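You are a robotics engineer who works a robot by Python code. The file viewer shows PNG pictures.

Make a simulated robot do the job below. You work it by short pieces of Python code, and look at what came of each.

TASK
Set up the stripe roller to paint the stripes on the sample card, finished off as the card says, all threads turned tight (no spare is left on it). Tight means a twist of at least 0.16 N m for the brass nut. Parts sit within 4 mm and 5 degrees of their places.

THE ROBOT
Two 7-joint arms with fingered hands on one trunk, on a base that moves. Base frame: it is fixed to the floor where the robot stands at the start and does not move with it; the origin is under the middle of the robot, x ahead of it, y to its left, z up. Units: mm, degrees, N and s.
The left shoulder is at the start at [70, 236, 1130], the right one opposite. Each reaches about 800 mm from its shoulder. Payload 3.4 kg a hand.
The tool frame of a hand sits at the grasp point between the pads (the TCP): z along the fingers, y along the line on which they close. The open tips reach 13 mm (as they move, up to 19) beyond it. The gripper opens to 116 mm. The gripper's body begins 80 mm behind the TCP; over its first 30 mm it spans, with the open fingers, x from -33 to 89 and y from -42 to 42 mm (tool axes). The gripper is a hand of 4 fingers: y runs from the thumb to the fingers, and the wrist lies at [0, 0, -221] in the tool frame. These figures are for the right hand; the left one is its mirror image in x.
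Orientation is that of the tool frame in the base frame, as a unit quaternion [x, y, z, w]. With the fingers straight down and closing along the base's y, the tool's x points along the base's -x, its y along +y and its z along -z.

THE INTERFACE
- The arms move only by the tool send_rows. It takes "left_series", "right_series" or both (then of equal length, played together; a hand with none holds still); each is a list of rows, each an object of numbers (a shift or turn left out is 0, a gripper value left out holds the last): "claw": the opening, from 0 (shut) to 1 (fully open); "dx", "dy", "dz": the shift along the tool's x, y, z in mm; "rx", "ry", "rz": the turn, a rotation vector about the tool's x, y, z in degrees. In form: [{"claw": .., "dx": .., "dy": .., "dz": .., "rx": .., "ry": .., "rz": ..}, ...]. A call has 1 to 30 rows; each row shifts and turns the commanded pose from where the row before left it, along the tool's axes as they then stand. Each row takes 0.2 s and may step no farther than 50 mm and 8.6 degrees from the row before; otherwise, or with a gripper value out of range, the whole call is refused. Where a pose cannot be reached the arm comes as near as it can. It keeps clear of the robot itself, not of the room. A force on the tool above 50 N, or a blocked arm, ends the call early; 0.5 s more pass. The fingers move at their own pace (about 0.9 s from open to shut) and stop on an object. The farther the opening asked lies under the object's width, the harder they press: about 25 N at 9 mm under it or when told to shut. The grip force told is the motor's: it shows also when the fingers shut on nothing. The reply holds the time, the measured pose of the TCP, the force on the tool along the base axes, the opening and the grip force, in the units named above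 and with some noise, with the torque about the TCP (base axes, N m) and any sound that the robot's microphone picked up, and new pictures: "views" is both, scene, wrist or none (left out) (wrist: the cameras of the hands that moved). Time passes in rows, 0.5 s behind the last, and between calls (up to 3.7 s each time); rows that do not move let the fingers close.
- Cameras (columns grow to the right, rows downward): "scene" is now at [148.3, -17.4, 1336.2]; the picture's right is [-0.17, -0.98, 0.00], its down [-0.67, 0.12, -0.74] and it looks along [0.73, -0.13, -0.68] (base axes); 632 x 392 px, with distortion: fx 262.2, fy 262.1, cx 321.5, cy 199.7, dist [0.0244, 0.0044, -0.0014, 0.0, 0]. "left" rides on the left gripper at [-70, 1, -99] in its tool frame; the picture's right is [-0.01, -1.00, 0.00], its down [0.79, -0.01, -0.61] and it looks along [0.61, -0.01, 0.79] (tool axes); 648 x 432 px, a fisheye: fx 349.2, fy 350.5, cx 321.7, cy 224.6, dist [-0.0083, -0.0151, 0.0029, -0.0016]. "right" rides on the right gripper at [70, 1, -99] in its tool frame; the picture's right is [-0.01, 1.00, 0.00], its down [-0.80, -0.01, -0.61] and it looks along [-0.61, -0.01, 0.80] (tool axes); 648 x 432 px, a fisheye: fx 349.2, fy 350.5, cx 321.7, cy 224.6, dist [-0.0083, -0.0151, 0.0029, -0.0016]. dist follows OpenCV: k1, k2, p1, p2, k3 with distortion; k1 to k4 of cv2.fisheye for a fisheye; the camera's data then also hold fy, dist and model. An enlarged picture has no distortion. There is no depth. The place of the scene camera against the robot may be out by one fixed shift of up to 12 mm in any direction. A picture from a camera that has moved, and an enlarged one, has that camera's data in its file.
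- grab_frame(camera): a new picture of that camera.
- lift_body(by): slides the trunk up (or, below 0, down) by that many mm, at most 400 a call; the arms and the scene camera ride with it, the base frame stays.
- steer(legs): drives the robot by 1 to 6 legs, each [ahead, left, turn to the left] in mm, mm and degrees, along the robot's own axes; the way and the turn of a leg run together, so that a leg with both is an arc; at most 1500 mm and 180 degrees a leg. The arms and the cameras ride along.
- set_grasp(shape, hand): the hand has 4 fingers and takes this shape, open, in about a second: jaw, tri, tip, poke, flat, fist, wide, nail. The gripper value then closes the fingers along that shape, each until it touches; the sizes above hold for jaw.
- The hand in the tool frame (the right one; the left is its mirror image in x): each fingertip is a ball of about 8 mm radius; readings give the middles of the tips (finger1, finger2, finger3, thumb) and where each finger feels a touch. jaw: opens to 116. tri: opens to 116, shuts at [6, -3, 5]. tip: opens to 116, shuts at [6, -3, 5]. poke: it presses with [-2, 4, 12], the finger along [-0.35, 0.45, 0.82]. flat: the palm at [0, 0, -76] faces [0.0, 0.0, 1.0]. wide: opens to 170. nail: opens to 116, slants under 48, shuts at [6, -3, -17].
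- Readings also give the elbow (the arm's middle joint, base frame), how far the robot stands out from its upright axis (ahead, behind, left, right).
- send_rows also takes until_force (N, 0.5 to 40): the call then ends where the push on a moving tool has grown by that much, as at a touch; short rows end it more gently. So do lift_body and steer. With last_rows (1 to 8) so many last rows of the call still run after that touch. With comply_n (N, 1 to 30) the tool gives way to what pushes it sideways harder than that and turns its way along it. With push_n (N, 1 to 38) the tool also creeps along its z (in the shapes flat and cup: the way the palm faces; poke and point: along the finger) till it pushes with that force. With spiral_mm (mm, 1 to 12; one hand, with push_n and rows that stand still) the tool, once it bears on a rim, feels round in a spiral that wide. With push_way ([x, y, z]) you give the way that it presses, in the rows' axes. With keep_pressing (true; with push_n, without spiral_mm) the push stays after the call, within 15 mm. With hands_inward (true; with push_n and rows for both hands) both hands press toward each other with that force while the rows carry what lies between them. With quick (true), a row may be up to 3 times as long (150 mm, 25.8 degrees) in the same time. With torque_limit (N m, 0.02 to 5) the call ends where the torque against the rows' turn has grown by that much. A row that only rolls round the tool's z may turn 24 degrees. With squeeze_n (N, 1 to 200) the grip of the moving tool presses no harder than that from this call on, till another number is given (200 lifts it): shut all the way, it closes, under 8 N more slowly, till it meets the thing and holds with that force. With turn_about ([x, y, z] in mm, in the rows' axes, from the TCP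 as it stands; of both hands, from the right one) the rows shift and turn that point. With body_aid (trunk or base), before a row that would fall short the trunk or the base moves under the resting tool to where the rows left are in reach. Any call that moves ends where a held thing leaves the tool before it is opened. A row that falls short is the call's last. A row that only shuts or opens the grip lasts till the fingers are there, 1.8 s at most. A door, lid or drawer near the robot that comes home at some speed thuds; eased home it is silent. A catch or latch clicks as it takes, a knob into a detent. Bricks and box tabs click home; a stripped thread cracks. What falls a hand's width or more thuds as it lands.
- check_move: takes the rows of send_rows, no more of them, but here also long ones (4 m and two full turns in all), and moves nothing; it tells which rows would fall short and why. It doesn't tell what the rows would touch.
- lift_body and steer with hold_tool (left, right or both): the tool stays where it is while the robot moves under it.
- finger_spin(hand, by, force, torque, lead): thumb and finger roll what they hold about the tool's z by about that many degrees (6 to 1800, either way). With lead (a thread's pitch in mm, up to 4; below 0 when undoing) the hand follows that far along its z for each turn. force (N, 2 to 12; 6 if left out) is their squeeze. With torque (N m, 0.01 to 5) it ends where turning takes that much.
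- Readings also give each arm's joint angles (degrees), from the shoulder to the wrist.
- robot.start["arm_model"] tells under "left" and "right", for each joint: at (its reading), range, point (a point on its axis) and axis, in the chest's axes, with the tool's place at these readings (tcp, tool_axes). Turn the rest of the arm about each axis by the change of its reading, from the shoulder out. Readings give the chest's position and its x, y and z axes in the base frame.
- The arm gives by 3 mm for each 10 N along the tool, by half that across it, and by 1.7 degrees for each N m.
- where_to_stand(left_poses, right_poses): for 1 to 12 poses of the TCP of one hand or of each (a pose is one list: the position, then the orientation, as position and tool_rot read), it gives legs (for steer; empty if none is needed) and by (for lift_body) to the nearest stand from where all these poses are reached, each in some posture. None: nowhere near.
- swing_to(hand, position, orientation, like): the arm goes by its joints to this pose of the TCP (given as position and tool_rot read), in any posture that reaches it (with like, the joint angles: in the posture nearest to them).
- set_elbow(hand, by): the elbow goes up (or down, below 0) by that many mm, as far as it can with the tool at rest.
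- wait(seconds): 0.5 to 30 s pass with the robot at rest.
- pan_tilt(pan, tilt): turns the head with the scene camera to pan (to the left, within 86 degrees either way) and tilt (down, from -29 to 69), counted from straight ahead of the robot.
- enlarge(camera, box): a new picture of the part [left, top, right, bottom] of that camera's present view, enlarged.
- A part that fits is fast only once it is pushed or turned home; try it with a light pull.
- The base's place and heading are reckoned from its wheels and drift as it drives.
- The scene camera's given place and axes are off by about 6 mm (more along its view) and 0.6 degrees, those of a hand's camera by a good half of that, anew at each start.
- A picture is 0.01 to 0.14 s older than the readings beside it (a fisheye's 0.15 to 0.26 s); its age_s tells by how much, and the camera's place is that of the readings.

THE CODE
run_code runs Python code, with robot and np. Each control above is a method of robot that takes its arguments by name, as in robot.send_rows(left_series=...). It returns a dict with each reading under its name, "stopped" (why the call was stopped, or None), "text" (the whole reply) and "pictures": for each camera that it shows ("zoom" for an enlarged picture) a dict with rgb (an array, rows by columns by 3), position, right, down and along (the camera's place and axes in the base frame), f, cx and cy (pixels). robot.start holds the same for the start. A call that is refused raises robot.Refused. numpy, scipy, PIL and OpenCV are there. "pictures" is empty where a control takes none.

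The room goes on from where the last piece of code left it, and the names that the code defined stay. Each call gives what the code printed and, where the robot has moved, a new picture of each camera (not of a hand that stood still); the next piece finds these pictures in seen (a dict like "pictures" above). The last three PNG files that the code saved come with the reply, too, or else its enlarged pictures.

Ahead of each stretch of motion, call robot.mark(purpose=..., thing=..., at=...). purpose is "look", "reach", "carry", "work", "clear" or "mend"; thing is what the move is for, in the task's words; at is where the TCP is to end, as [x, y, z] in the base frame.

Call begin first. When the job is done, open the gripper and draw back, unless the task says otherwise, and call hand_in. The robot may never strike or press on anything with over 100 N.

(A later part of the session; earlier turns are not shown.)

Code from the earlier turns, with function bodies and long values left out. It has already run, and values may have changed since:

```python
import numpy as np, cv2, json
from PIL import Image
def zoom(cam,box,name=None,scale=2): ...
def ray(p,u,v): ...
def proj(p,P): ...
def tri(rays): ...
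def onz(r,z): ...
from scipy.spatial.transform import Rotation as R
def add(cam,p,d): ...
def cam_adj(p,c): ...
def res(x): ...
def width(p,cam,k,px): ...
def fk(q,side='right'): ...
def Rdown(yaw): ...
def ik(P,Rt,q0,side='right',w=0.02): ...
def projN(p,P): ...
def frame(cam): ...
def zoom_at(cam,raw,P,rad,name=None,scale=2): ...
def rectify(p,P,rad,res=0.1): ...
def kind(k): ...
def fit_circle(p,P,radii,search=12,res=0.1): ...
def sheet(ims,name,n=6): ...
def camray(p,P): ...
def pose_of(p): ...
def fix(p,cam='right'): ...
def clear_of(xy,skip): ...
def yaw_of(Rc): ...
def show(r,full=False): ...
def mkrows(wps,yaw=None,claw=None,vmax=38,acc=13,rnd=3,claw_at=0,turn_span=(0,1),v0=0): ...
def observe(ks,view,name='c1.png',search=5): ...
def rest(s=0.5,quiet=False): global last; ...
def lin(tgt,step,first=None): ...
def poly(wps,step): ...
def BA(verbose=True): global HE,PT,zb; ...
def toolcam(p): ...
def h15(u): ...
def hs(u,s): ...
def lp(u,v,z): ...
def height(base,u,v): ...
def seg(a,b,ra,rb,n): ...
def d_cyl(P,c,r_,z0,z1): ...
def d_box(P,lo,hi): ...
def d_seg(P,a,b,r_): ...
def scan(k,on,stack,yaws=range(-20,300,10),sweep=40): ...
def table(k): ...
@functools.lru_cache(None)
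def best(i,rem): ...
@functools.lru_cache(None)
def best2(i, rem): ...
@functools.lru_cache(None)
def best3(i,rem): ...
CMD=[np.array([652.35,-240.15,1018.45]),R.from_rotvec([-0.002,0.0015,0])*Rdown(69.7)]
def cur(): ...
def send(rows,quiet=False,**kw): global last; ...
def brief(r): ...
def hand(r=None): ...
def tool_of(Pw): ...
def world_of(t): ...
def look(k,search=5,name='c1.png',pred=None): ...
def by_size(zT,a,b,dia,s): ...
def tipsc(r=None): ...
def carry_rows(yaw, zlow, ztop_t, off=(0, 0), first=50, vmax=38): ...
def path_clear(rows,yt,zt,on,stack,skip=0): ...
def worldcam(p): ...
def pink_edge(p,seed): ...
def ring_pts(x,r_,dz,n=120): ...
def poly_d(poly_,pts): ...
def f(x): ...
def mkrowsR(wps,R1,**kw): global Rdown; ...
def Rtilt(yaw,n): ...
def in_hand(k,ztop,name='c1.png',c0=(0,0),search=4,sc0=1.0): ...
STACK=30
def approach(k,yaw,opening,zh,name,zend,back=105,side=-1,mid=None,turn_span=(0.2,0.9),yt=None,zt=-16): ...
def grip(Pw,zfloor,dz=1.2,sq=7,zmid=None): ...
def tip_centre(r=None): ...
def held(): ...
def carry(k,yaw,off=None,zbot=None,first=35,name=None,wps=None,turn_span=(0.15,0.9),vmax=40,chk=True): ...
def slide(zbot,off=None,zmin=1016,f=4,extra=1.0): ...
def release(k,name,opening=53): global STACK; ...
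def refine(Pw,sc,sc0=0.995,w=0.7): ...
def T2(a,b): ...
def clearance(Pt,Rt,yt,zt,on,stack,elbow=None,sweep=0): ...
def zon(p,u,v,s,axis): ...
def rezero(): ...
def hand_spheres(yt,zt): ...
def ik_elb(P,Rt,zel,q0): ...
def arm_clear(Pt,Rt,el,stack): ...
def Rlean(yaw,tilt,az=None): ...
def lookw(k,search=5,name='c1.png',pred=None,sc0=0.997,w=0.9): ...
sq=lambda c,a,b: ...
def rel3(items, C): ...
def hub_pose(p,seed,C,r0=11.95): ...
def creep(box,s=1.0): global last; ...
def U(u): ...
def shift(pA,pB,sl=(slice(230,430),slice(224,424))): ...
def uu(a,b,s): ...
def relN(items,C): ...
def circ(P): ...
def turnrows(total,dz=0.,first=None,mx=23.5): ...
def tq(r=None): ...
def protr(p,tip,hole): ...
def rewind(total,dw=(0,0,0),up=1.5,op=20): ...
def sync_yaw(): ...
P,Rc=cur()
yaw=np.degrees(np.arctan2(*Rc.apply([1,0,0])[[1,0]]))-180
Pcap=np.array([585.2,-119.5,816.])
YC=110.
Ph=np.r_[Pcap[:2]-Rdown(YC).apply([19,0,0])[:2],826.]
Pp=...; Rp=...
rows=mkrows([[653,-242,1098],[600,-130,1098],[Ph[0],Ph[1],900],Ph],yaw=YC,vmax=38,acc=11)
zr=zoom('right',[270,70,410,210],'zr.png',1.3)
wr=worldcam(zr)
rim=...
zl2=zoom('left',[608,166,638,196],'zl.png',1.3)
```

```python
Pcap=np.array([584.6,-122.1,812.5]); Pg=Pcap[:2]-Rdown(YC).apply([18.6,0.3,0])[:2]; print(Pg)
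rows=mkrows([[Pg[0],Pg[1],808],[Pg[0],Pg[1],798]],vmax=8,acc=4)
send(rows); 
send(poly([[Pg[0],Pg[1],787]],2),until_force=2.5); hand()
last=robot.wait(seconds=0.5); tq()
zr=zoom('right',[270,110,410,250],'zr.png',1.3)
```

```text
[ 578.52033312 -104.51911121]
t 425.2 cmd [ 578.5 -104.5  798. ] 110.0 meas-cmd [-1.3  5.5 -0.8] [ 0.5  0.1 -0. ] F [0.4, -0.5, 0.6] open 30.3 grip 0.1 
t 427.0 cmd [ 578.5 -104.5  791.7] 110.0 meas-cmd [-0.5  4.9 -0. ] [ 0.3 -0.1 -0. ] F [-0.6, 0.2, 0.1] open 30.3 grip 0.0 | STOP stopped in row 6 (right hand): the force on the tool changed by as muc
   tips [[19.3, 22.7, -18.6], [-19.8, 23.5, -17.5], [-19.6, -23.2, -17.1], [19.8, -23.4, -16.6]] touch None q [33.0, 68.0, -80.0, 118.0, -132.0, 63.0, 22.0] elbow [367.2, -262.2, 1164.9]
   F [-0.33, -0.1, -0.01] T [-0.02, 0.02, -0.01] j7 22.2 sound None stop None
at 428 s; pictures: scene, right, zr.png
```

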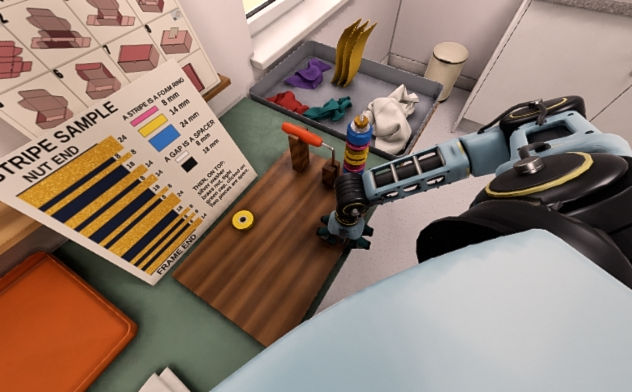

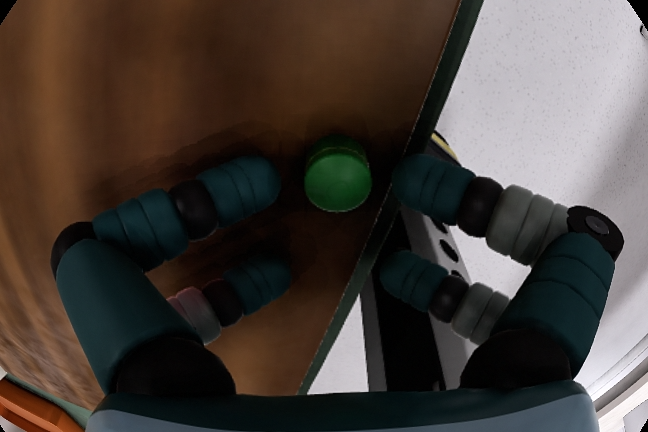

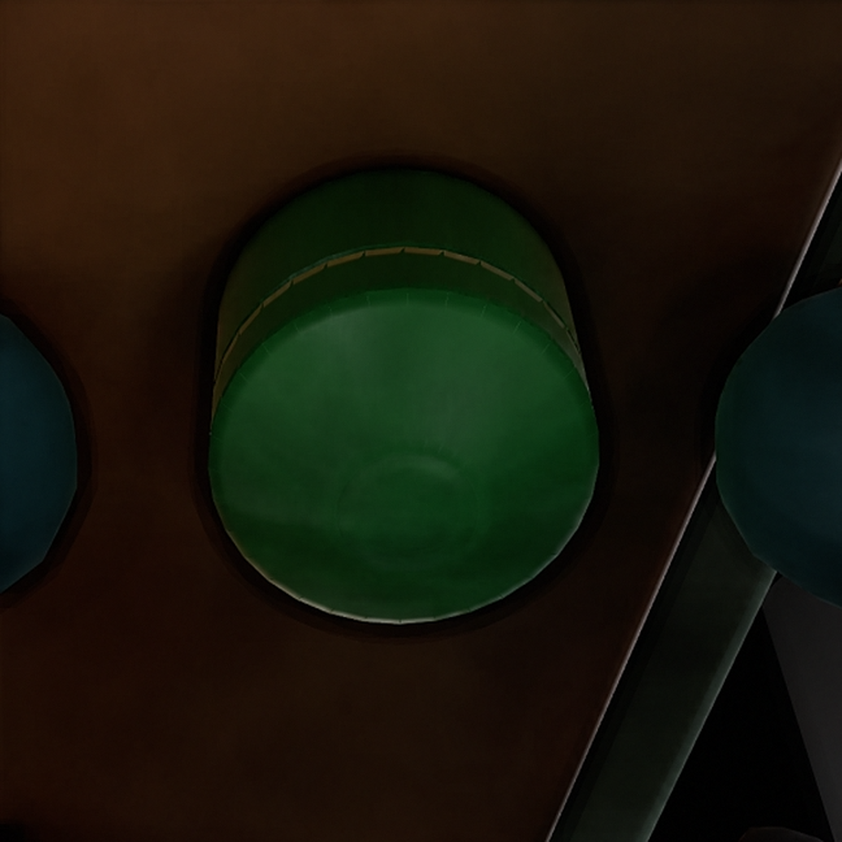

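```python
q=toolcam(zr)
rim2=[(209,468),(222,392),(275,328),(340,297),(403,288),(470,296),(540,335),(585,392),(599,455),(578,530),(510,594),(403,622),(300,600),(232,540)]
for z in (19.5,20.5,21.5):
    c,r_=circ(np.array([onz(ray(q,*uu(a,b,1.3)),z) for a,b in rim2])); b0=onz(ray(q,*uu(403,169,1.3)),8.3)
    print(z,c.round(2),round(r_,2),'foot radius',np.linalg.norm(b0[:2]-c).round(2))
# the tips as the same camera sees them: innermost points of the outline
for a,b in ((77,458),(716,450)):
    print('tip',onz(ray(q,*uu(a,b,1.3)),17.5).round(2))
```

```text
19.5 [18.69 -0.07] 9.15 foot radius 9.83
20.5 [19.3  -0.02] 9.03 foot radius 9.23
21.5 [19.91  0.03] 8.92 foot radius 8.62
tip [18.09 15.43 17.5 ]
tip [ 18.11 -15.16  17.5 ]
at 428 s; pictures: none, as the robot has not moved
```

```python
send([dict(dx=1.2,dz=-0.2,claw=24/116),{},dict(claw=0),{},{}],squeeze_n=12); hand(); tq()
zA=zoom('right',[270,110,410,250],'z0.png',1.3)
```

```text
t 429.5 cmd [ 578.9 -105.6  791.9] 110.0 meas-cmd [-1.   6.4 -1. ] [ 0.4 -0.  -0. ] F [0.16, 0.23, 1.04] open 9.9 grip 12.2 
   tips [[19.3, 14.1, -18.9], [-18.7, 4.9, -19.2], [-19.5, -6.0, -20.2], [19.0, -14.4, -18.6]] touch [[18.2, 9.2, -18.9], None, None, [19.0, -9.3, -19.2]] q [33.0, 68.0, -80.0, 118.0, -132.0, 63.0, 22.0] elbow [368.0, -261.6, 1165.8]
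   F [0.16, 0.23, 1.04] T [0.02, 0.03, -0.01] j7 22.0 sound None stop None
at 430 s; pictures: scene, right, z0.png
```

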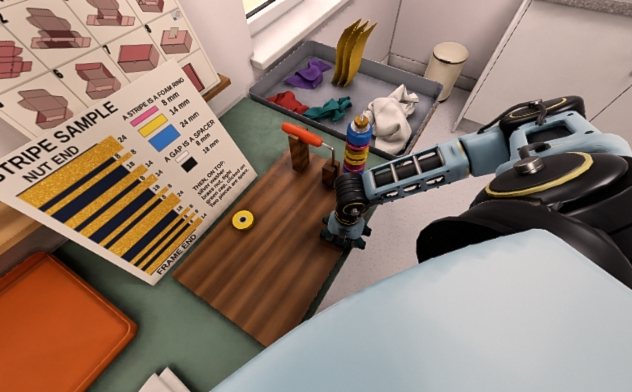

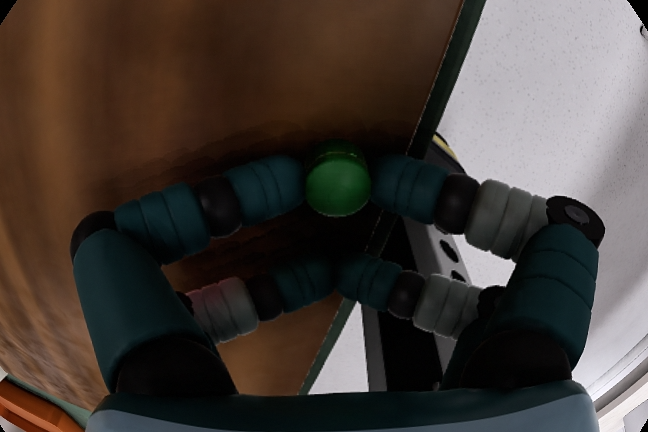

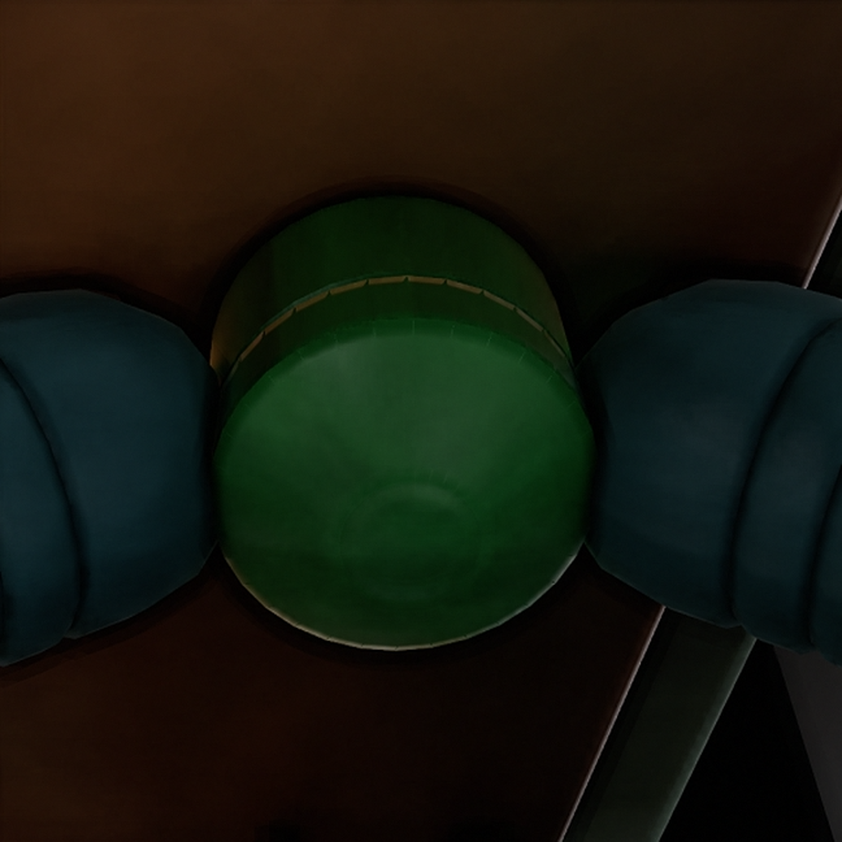

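```python
robot.mark(purpose='carry',thing='green cap',at=[646.5,-224.0,1062.0])
P,_=cur()
send(poly([P+[0,0,4],P+[4,0,14]],6)+[{}]); hand()
zB=zoom('right',[270,110,410,250],'zr.png',1.3)
sl=(slice(130,520),slice(150,480))
def gshift(pA,pB):
    out=[]
    for p in (pA,pB):
        a=p['rgb'].astype(float); m=(a[...,1]>1.35*a[...,0]+3)&(a[...,1]>1.5*a[...,2]+3)
        m=cv2.morphologyEx(m.astype(np.uint8),cv2.MORPH_CLOSE,np.ones((15,15),np.uint8)); ys,xs=np.nonzero(m); out.append([xs.mean(),ys.mean(),np.percentile(ys,0.3),np.percentile(ys,99.7)])
    return (np.array(out[1])-out[0])/(pB['f']/93)
print('shift mm',gshift(zA,zB).round(2))
last=robot.wait(seconds=1.0); zC=zoom('right',[270,110,410,250]); print('creep',gshift(zB,zC).round(2)); hand()
```

```text
t 430.7 cmd [ 582.9 -105.6  805.9] 110.0 meas-cmd [-1.6  4.3 -1.3] [ 0.4 -0.2 -0. ] F [0.5, 0.7, -0.4] open 8.9 grip 12.0 
   tips [[19.7, 13.7, -17.8], [-18.7, 4.9, -19.2], [-19.3, -6.2, -19.2], [18.6, -12.5, -18.9]] touch [[19.2, 8.7, -18.1], None, None, [19.0, -8.5, -18.7]] q [34.0, 69.0, -79.0, 120.0, -130.0, 65.0, 22.0] elbow [363.9, -263.4, 1171.5]
shift mm [-0.    0.11  0.06  0.3 ]
creep [-0.2  -0.06 -0.06 -0.06]
   tips [[19.7, 13.7, -17.8], [-18.7, 4.9, -19.2], [-19.3, -6.2, -19.2], [18.6, -12.5, -18.9]] touch [[18.7, 7.9, -17.6], None, None, [18.8, -8.8, -19.4]] q [34.0, 69.0, -79.0, 120.0, -130.0, 65.0, 22.0] elbow [363.9, -263.4, 1171.5]
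at 432 s; pictures: scene, right, zr.png
```

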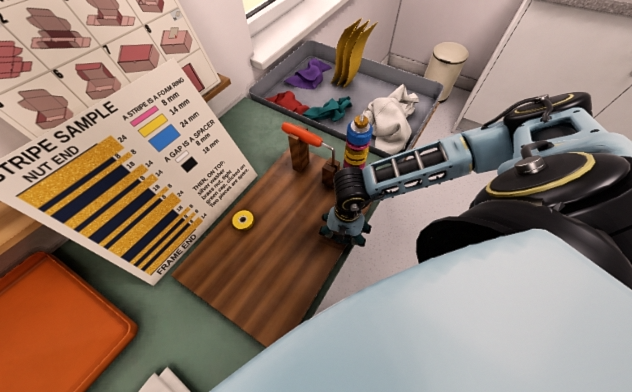

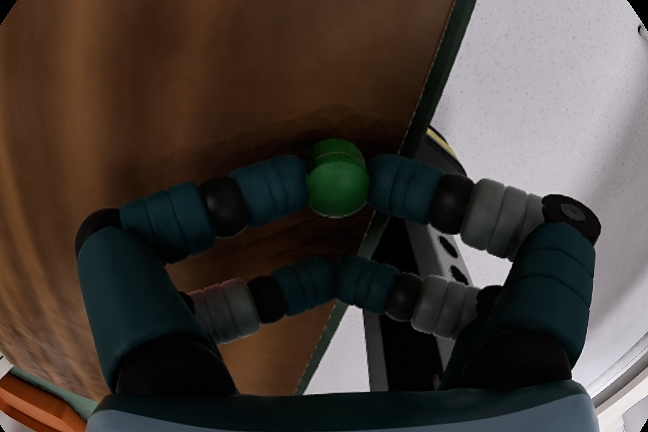

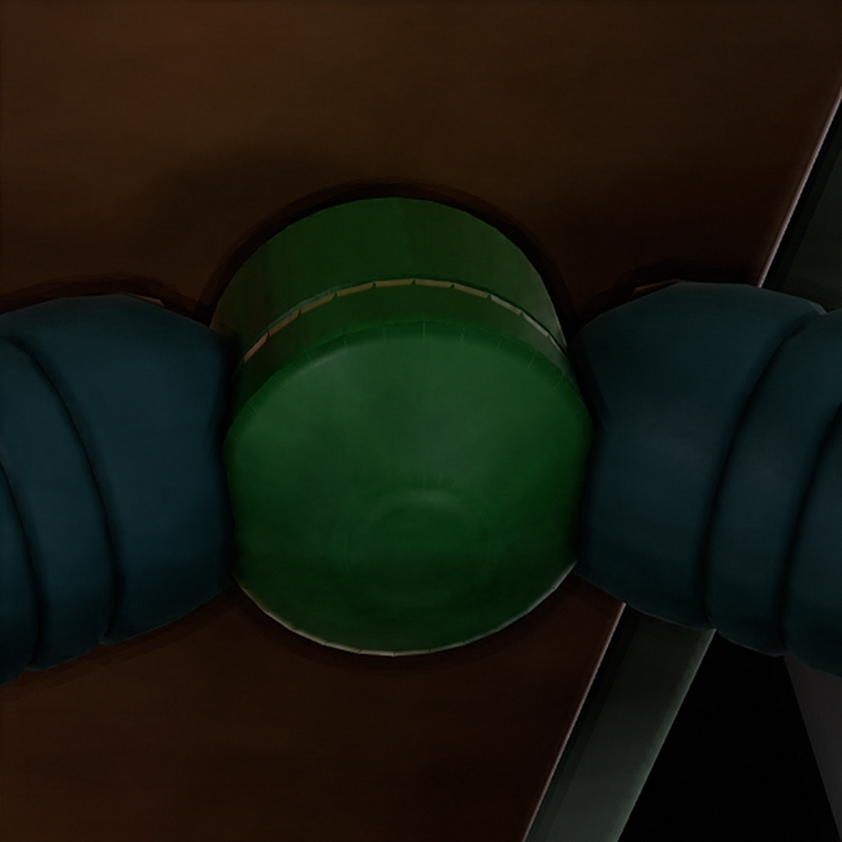

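```python
zD=zoom('right',[270,110,410,250])
def en(p): return np.clip(p['rgb'].astype(float)*2.6,0,255).astype(np.uint8)[120:540,120:500]
Image.fromarray(np.hstack([en(zA),en(zB),en(zC),en(zD)])).save('cmp.png')
print(gshift(zC,zD).round(2))
zl=zoom('left',[500,130,560,190],'zl.png',1.3)
```

```text
[ 0.01 -0.01  0.    0.  ]
at 432 s; pictures: cmp.png, zl.png
```

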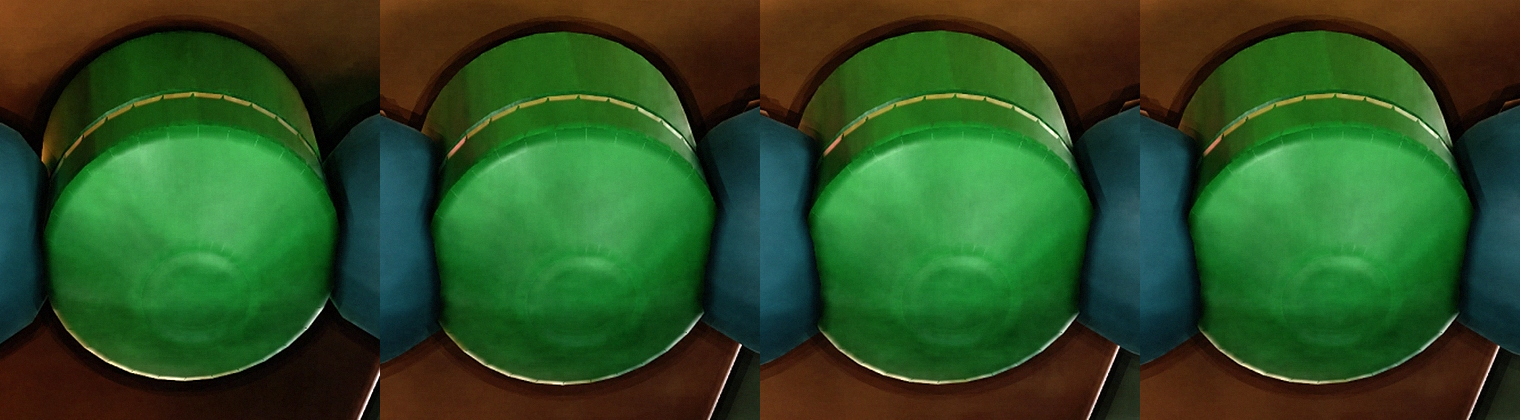

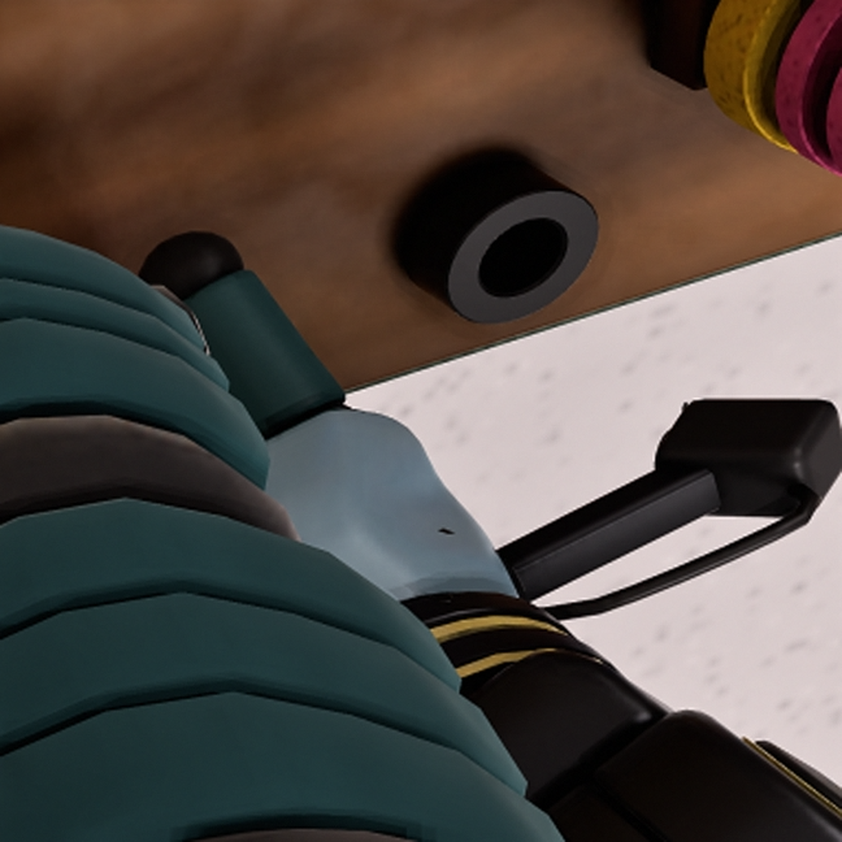

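```python
RC=Rdown(YC)*R.from_euler('x',-4.4,degrees=True)
capb=np.array([18.6,-0.8,-8.4])   # middle of the cap's mouth in the tool frame
Pt=np.array([653.0,-242.0,1108.])-RC.apply(capb); print(Pt)
rows=mkrowsR([[612,-108,900],[628,-128,1100],[Pt[0],Pt[1],1118],Pt],RC,vmax=28,acc=8)
print(len(rows),path_clear(rows,14,-18,['Kd'],STACK),robot.check_move(right_series=rows)['text'][:60])
send(rows+[{},{}]); hand()
zE=zoom('right',[270,110,410,250]); print('shift',gshift(zD,zE).round(2))
zr=zoom('right',[260,65,420,225],'zr.png',1.3)
zs=zoom('scene',[335,70,395,135],'zs.png',1.3)
zl=zoom('left',[600,160,648,208],'zl.png',1.3)
```

```text
[ 645.28331148 -225.01493836 1099.6861321 ]
18 (13.5, 'stack', [617.0, -114.0, 964.0]) every row is in reach
right fingertips at the last pose, as 
t 435.8 cmd [ 645.3 -225.  1099.7] 110.0 meas-cmd [-2.1  1.1 -1.5] [ 0.2 -0.  -0.1] F [-0.2, 0.15, -0.42] open 8.6 grip 12.3 
   tips [[18.9, 13.1, -18.9], [-18.7, 4.9, -19.2], [-19.3, -6.2, -19.2], [18.6, -12.5, -18.9]] touch [[19.0, 7.3, -20.5], None, None, [18.6, -10.6, -19.9]] q [63.0, 78.0, -51.0, 114.0, -90.0, 107.0, -2.0] elbow [365.8, -282.3, 1249.4]
shift [-0.86  0.76  0.61  0.91]
at 436 s; pictures: scene, right, zr.png, zs.png, zl.png
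```

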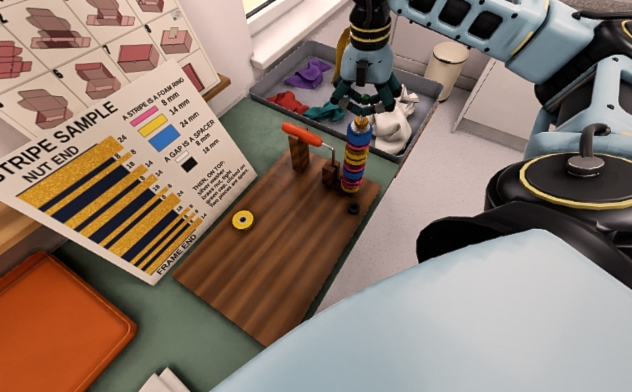

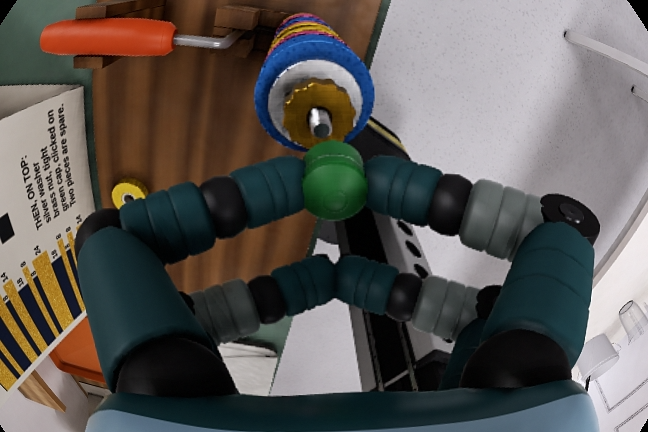

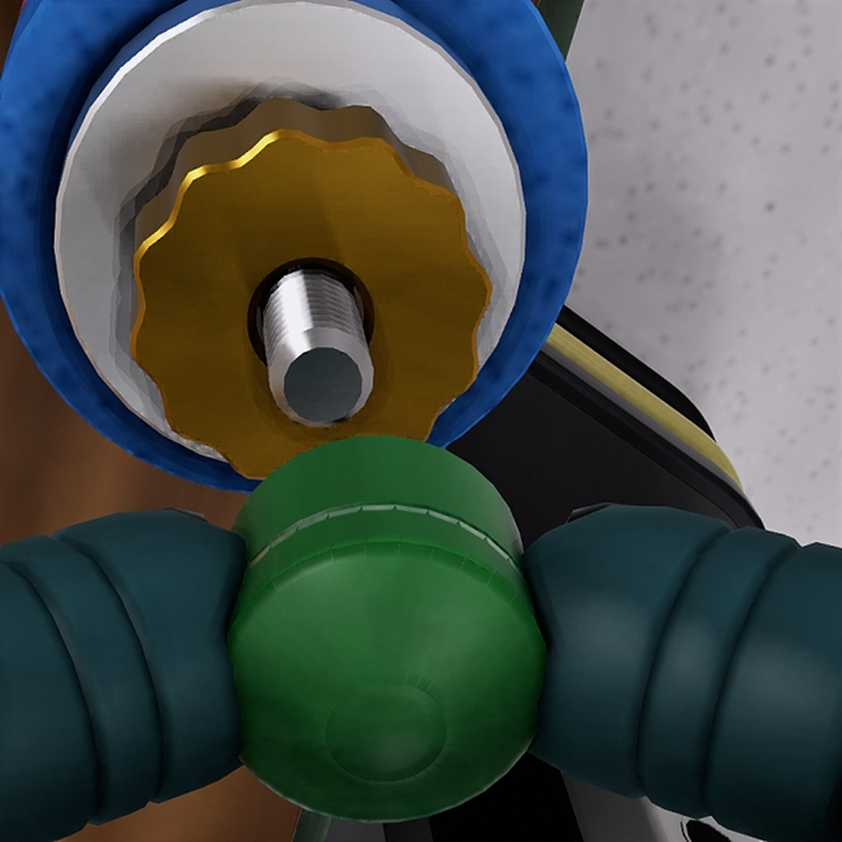

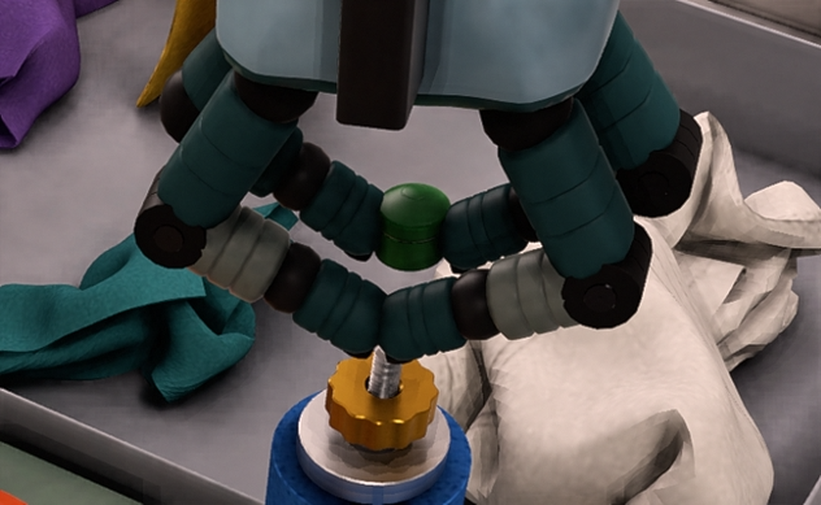

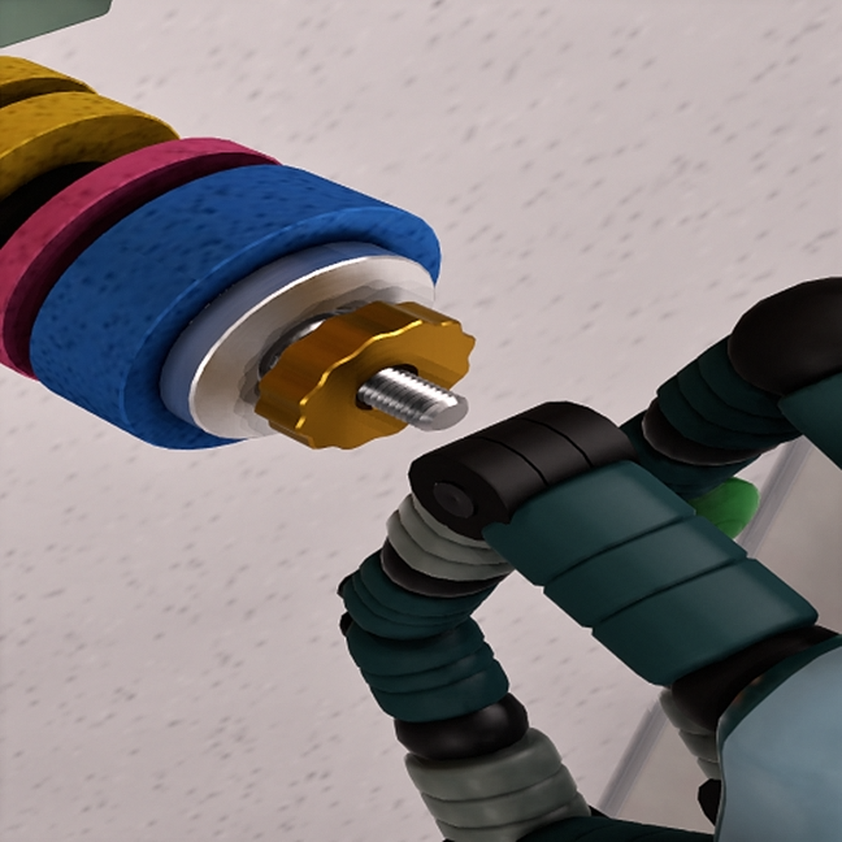

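```python
from scipy.optimize import least_squares
def fitcap(p,rimp,grv,bot,x0,geo=None,s=1.3):
    def res(x):
        c=x[:3]; Rm=R.from_rotvec(np.radians([x[3],x[4],0])); ax=Rm.apply([0,0,1]); hg,hb=(x[5],x[6]) if geo is None else geo; out=[]
        for pts,h in ((rimp,0),(grv,hg),(bot,hb)):
            cc=c-ax*h
            for a,b in pts:
                o,d=ray(p,*uu(a,b,s)); X=o+d*((cc-o)@ax)/(d@ax); out.append(np.linalg.norm(X-cc)-9.0)
        if geo is None: out+=[x[3]*10,x[4]*10]
        return np.array(out)
    r_=least_squares(res,x0); return r_.x,np.abs(r_.fun).max()
g,e=fitcap(q,rim2,[(222,365),(262,303),(330,262),(403,250),(480,262),(540,305),(575,350)],[(222,300),(265,225),(330,182),(403,169),(470,180),(530,222),(570,300)],[19,0,21,0,0,4,12.5]); print('on board',g.round(2),e)
wr=worldcam(zr)
rimE=[(229,645),(245,598),(290,560),(340,543),(385,540),(440,549),(500,580),(535,625),(546,665),(535,745),(480,798),(390,821),(310,803),(245,755)]
grvE=[(250,562),(290,527),(335,510),(385,506),(435,514),(480,534),(515,565)]
botE=[(240,510),(275,470),(320,445),(380,435),(440,447),(490,482),(520,530)]
x,e=fitcap(wr,rimE,grvE,botE,[653,-242,1121,0,0],geo=g[5:7]); ax=R.from_rotvec(np.radians([x[3],x[4],0])).apply([0,0,1]); mouth=x[:3]-ax*g[6]
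P,Rc=cur(); print('rim',x.round(2),e,'axis',ax.round(3),'mouth',mouth.round(2),'tool',Rc.inv().apply(mouth-P).round(2),Rc.inv().apply(ax).round(3))
o,d=ray(wr,*uu(386,732,1.3)); 
for h in (2,3,4): X=o+d*((x[:3]+ax*h-o)@ax)/(d@ax); print('dome',h,(X-x[:3]-ax*h).round(2))
lobE=[(280,130),(380,138),(460,198),(491,288),(478,380),(134,345),(138,250),(188,173)]
for z in (1076.5,1077.5,1078.5,1079.5):
    print(z,'tip',onz(ray(wr,*uu(323,385,1.3)),z).round(2),'hole',onz(ray(wr,*uu(311,320,1.3)),z-13.5).round(2),'nut',circ(np.array([onz(ray(wr,*uu(a,b,1.3)),z-13.5) for a,b in lobE])))
zs2=zoom('scene',[350,85,380,125],'zs.png',1.5)
```

```text
on board [19.48 -0.03 20.79 -0.   -0.    3.7  12.61] 0.17892291140013405
rim [ 654.46 -241.72 1123.18   -1.55    4.65] 0.36835024399471017 axis [0.081 0.027 0.996] mouth [ 653.43 -242.06 1110.61] tool [ 18.81  -0.99 -11.03] [ 0.002 -0.009 -1.   ]
dome 2 [-0.68  1.35  0.02]
dome 3 [-0.42  0.73  0.01]
dome 4 [-0.16  0.11  0.01]
1076.5 tip [ 653.19 -239.93 1076.5 ] hole [ 653.13 -240.06 1063.  ] nut (array([ 653.06271591, -240.22321065]), np.float64(15.249248672821773))
1077.5 tip [ 653.4  -240.29 1077.5 ] hole [ 653.32 -240.38 1064.  ] nut (array([ 653.25703232, -240.54904615]), np.float64(15.136864992299056))
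1078.5 tip [ 653.61 -240.66 1078.5 ] hole [ 653.51 -240.71 1065.  ] nut (array([ 653.45134872, -240.87488165]), np.float64(15.024481311823394))
1079.5 tip [ 653.83 -241.02 1079.5 ] hole [ 653.71 -241.04 1066.  ] nut (array([ 653.64566512, -241.20071714]), np.float64(14.91209763132754))
at 436 s; pictures: zs.png
```

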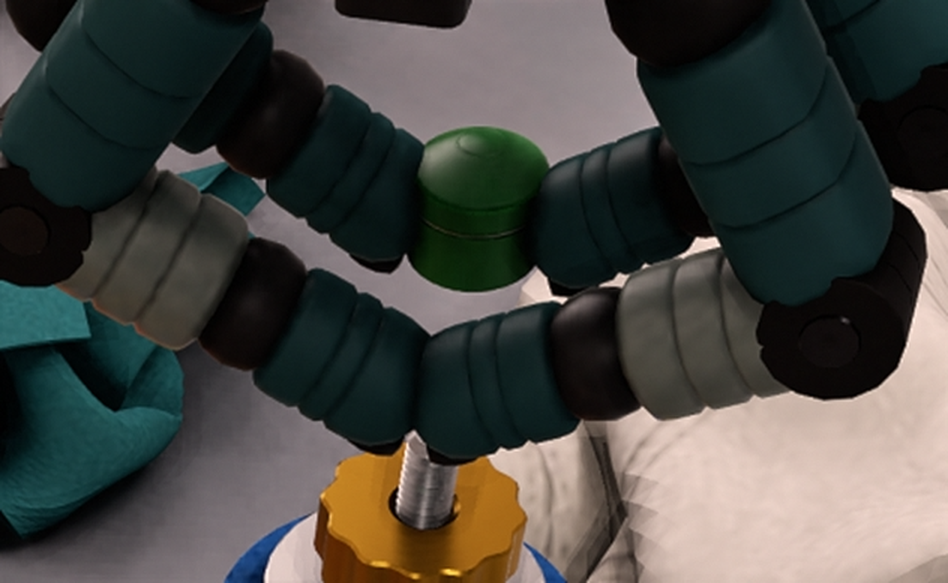

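```python
capb=np.array([18.8,-1.0,-11.0]); RC=Rdown(YC)
Pt=np.array([653.6,-240.7,1083.5])-RC.apply(capb); print(Pt)
send(mkrowsR([Pt],RC,vmax=9,acc=4)+[{},{}]); hand()
zr=zoom('right',[260,75,420,235],'zr.png',1.3)
zs=zoom('scene',[345,95,380,130],'zs.png',1.3)
zl=zoom('left',[606,165,642,201],'zl.png',1.3)
```

```text
[ 646.23032868 -223.37579887 1072.5       ]
t 437.5 cmd [ 646.2 -223.4 1072.5] 110.0 meas-cmd [-2.1  1.7  0.5] [ 0.4 -0.2 -0. ] F [0.09, 0.29, 0.1] open 8.6 grip 11.6 
   tips [[18.9, 13.1, -18.9], [-18.7, 4.9, -19.2], [-19.3, -6.2, -19.2], [18.6, -12.5, -18.9]] touch [[18.5, 7.4, -19.6], None, None, [18.9, -9.5, -20.5]] q [58.0, 82.0, -52.0, 117.0, -91.0, 97.0, -3.0] elbow [342.2, -281.7, 1258.6]
at 438 s; pictures: scene, right, zr.png, zs.png, zl.png
```

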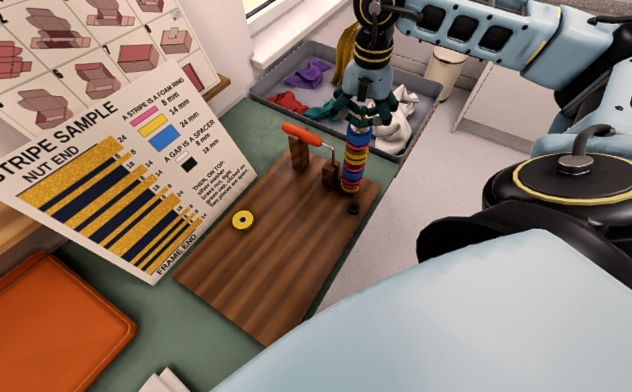

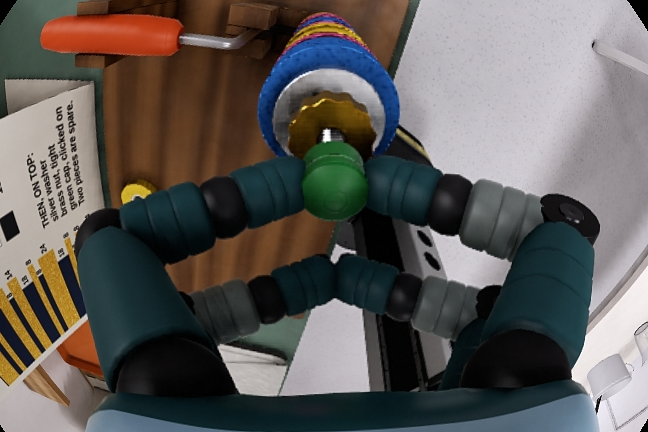

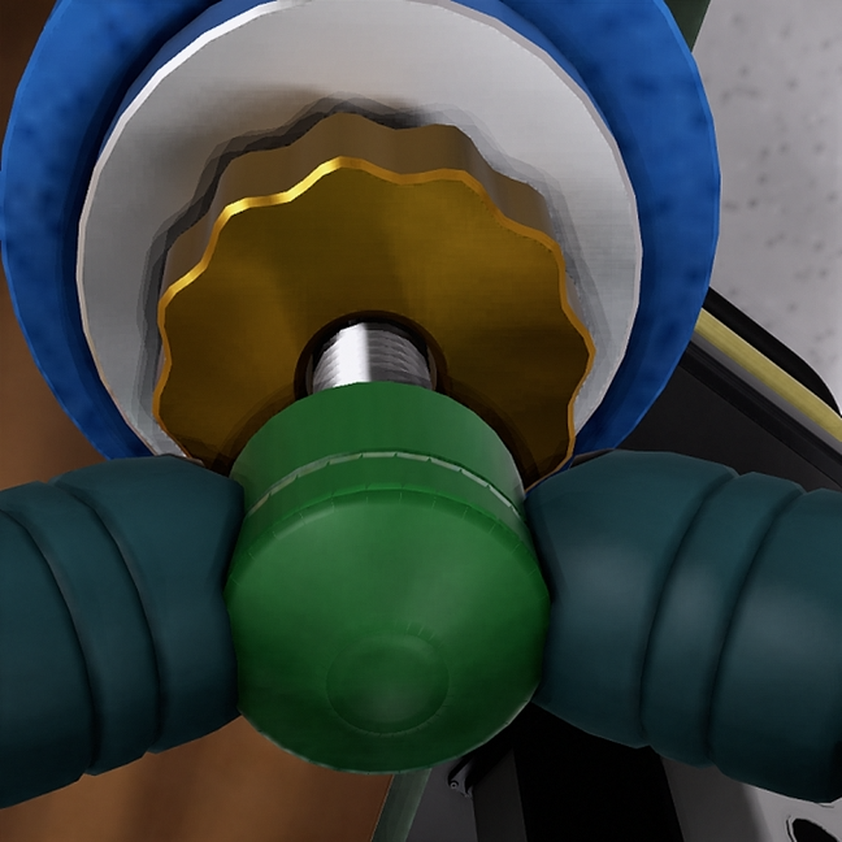

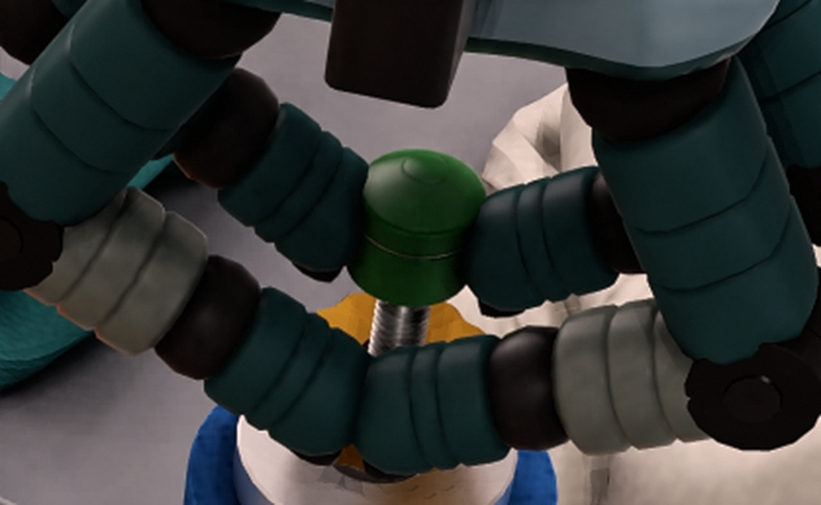

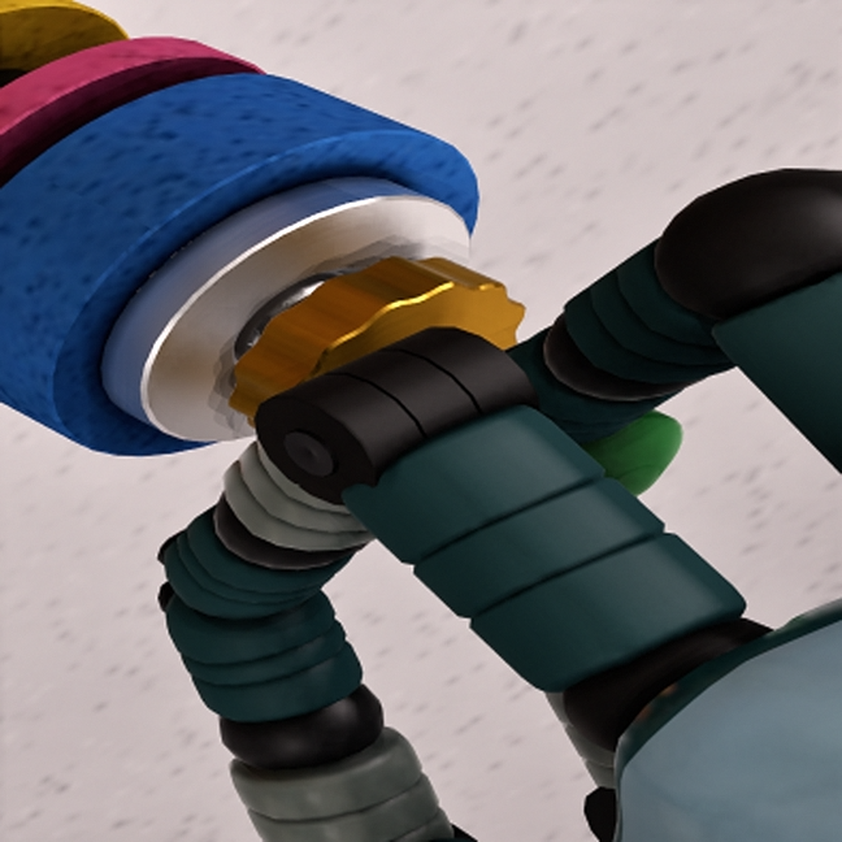

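```python
wr=worldcam(zr)
rimF=[(226,598),(243,548),(290,508),(340,491),(385,488),(440,497),(500,528),(538,575),(550,615),(538,695),(480,750),(390,774),(310,755),(243,705)]
grvF=[(248,510),(290,474),(335,457),(385,453),(435,461),(480,481),(517,513)]
botF=[(238,458),(275,417),(320,392),(380,381),(440,393),(490,428),(522,478)]
x,e=fitcap(wr,rimF,grvF,botF,[653,-242,1096,0,0],geo=g[5:7]); ax=R.from_rotvec(np.radians([x[3],x[4],0])).apply([0,0,1]); mouth=x[:3]-ax*g[6]
P,Rc=cur(); print('rim',x.round(2),e,'axis',ax.round(3),'mouth',mouth.round(2),'tool',Rc.inv().apply(mouth-P).round(2))
lobF=[(345,157),(463,170),(556,241),(596,352),(575,462),(154,412),(159,303),(226,208)]
for z in (1064,1065,1066,1067):
    print(z,'hole',onz(ray(wr,*uu(371,386,1.3)),z).round(2),'nut',circ(np.array([onz(ray(wr,*uu(a,b,1.3)),z) for a,b in lobF])))
# the scene camera: the dome's top against the stud's tip as seen before
print(relN([((zs2_old:=zoom('scene',[343,105,378,135]),uu(437,166,1.3)),(zs,uu(421,170,1.3))),((wr,(0,0)),(wr,(0,0)))][:1]+[((zl2,uu(531,431,1.3)),(zl,uu(660,447,1.3)))],np.array([653.6,-240.7,1078.5])))
```

```text
rim [ 6.53680e+02 -2.40640e+02  1.09622e+03  8.00000e-02  5.20000e-01] 0.3643665200471382 axis [ 0.009 -0.001  1.   ] mouth [ 653.56 -240.63 1083.61] tool [ 18.72  -0.99 -11.11]
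1064 hole [ 653.35 -240.56 1064.  ] nut (array([ 653.26629641, -240.73334641]), np.float64(15.388326013697528))
1065 hole [ 653.53 -240.98 1065.  ] nut (array([ 653.45079748, -241.14650754]), np.float64(15.245991606298965))
1066 hole [ 653.72 -241.39 1066.  ] nut (array([ 653.63529855, -241.55966867]), np.float64(15.10365719891553))
1067 hole [ 653.9  -241.81 1067.  ] nut (array([ 653.81979962, -241.97282981]), np.float64(14.961322791525284))
(array([ 2.3571355 , -4.27723558, 16.99184911]), [0.6433798913857796, 0.6433798913856382])
at 438 s; pictures: 612_zoom.png
```

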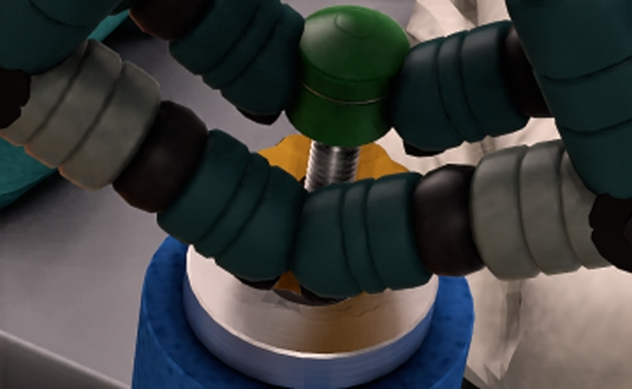

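```python
for zn in (1065,1066.5):
    Hn=onz(ray(wr,*uu(371,386,1.3)),zn); Ct=Hn+[0,0,13.5]
    o_,da=ray(zs2_old,338.5,127.7); _,db=ray(zs2_old,356,22); dist=np.linalg.norm(Ct-o_)
    X,e=tri([ray(wr,*uu(388,683,1.3)),(Ct-da*dist,db)]); print(zn,Ct.round(2),(X-Ct).round(2),np.round(e,2))
```

```text
1065 [ 653.53 -240.98 1078.5 ] [-0.31  0.79 21.08] [0.09 0.09]
1066.5 [ 653.81 -241.6  1080.  ] [-0.22  0.59 20.89] [0.08 0.08]
at 438 s; pictures: none, as the robot has not moved
```

```python
P,_=cur(); Pq=P+[0.25,-0.7,0]
send(poly([[Pq[0],Pq[1],1070.5],[Pq[0],Pq[1],1055]],1.5),until_force=3); hand(); print([k for k in last.keys() if 'sound' in k or 'hear' in k], last['text'][-200:])
last=robot.wait(seconds=0.5); tq()
zr=zoom('right',[260,75,420,235],'zr.png',1.3)
zs=zoom('scene',[345,95,380,130],'zs.png',1.3)
```

```text
t 440.6 cmd [ 646.5 -224.1 1059.8] 110.0 meas-cmd [-1.1  2.2  0. ] [ 0.3 -0.2 -0. ] F [0.3, -0.6, 0.8] open 9.1 grip 12.1 | STOP stopped in row 13 (right hand): the force on the tool changed by as mu
   tips [[18.9, 13.1, -18.9], [-18.7, 4.9, -19.2], [-19.3, -6.2, -19.2], [18.6, -12.5, -18.9]] touch [[18.6, 7.1, -20.0], None, None, [19.2, -9.8, -20.0]] q [57.0, 82.0, -53.0, 117.0, -92.0, 95.0, -3.0] elbow [342.8, -280.1, 1255.1]
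[] , 1.0]]
head pan, tilt: [-35.9, 58.0]
stopped in row 13 (right hand): the force on the tool changed by as much as was asked; the commanded pose now lies on the row's line, as far along as the tool got
   F [0.84, -0.12, 1.73] T [-0.03, 0.0, 0.01] j7 -3.0 sound None stop None
at 441 s; pictures: scene, right, zr.png, zs.png
```

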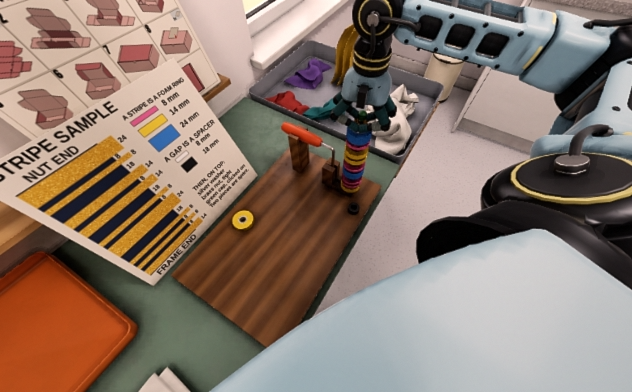

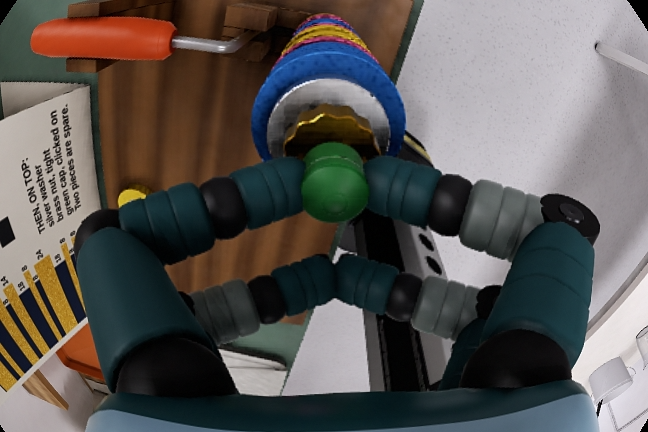

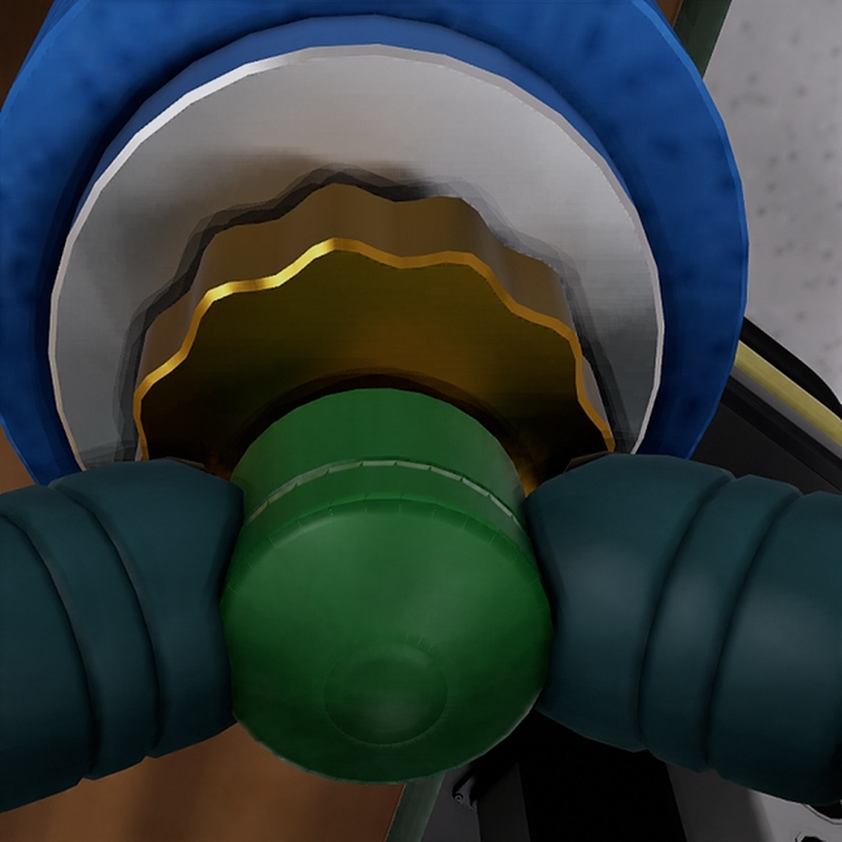

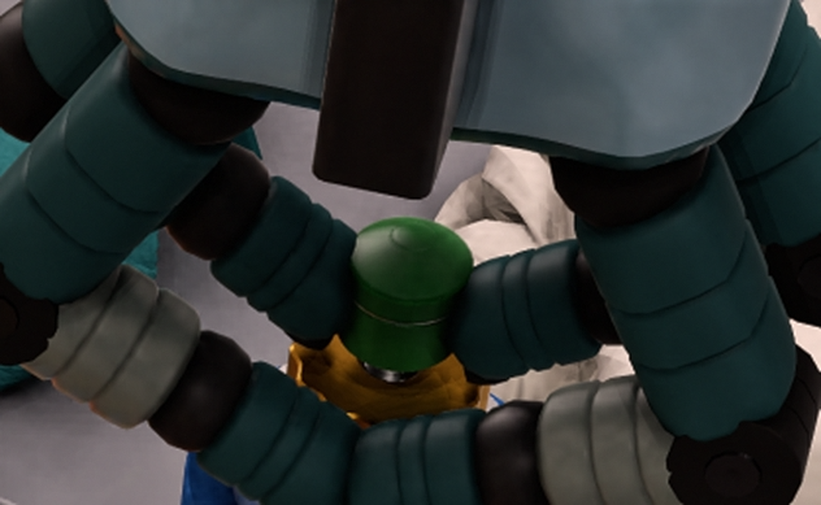

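```python
robot.mark(purpose='work',thing='green cap',at=[646.7,-224.1,1055.0])
def snd(r=None):
    r=r or last; return [(k,r[k]) for k in r.keys() if k not in ('text','pictures','stopped') and not k.startswith(('left','right','trunk','robot','stands','chest','head','clock'))]
P,_=cur()
send([{},{}]+poly([P+[0.3,0,-6.0]],1.0)+[{},{}],until_force=15,squeeze_n=22); hand(); tq(); print(snd())
zr=zoom('right',[260,75,420,235],'zr.png',1.3)
zs=zoom('scene',[345,95,380,130],'zs.png',1.3)
```

```text
t 443.4 cmd [ 646.8 -224.1 1053.8] 110.0 meas-cmd [-1.9  2.7  2.6] [-0.  -0.3 -0. ] F [-1.59, -0.57, 8.38] open 8.6 grip 22.2 
   tips [[19.0, 10.9, -19.6], [-19.6, 4.9, -20.3], [-19.1, -4.3, -20.7], [19.0, -11.6, -20.1]] touch [[18.4, 7.9, -20.7], None, None, [19.1, -8.4, -20.6]] q [57.0, 82.0, -53.0, 117.0, -92.0, 95.0, -3.0] elbow [346.7, -282.8, 1253.0]
   F [-1.59, -0.57, 8.38] T [-0.17, -0.08, -0.05] j7 -3.0 sound None stop None
[]
at 443 s; pictures: scene, zr.png, zs.png
```

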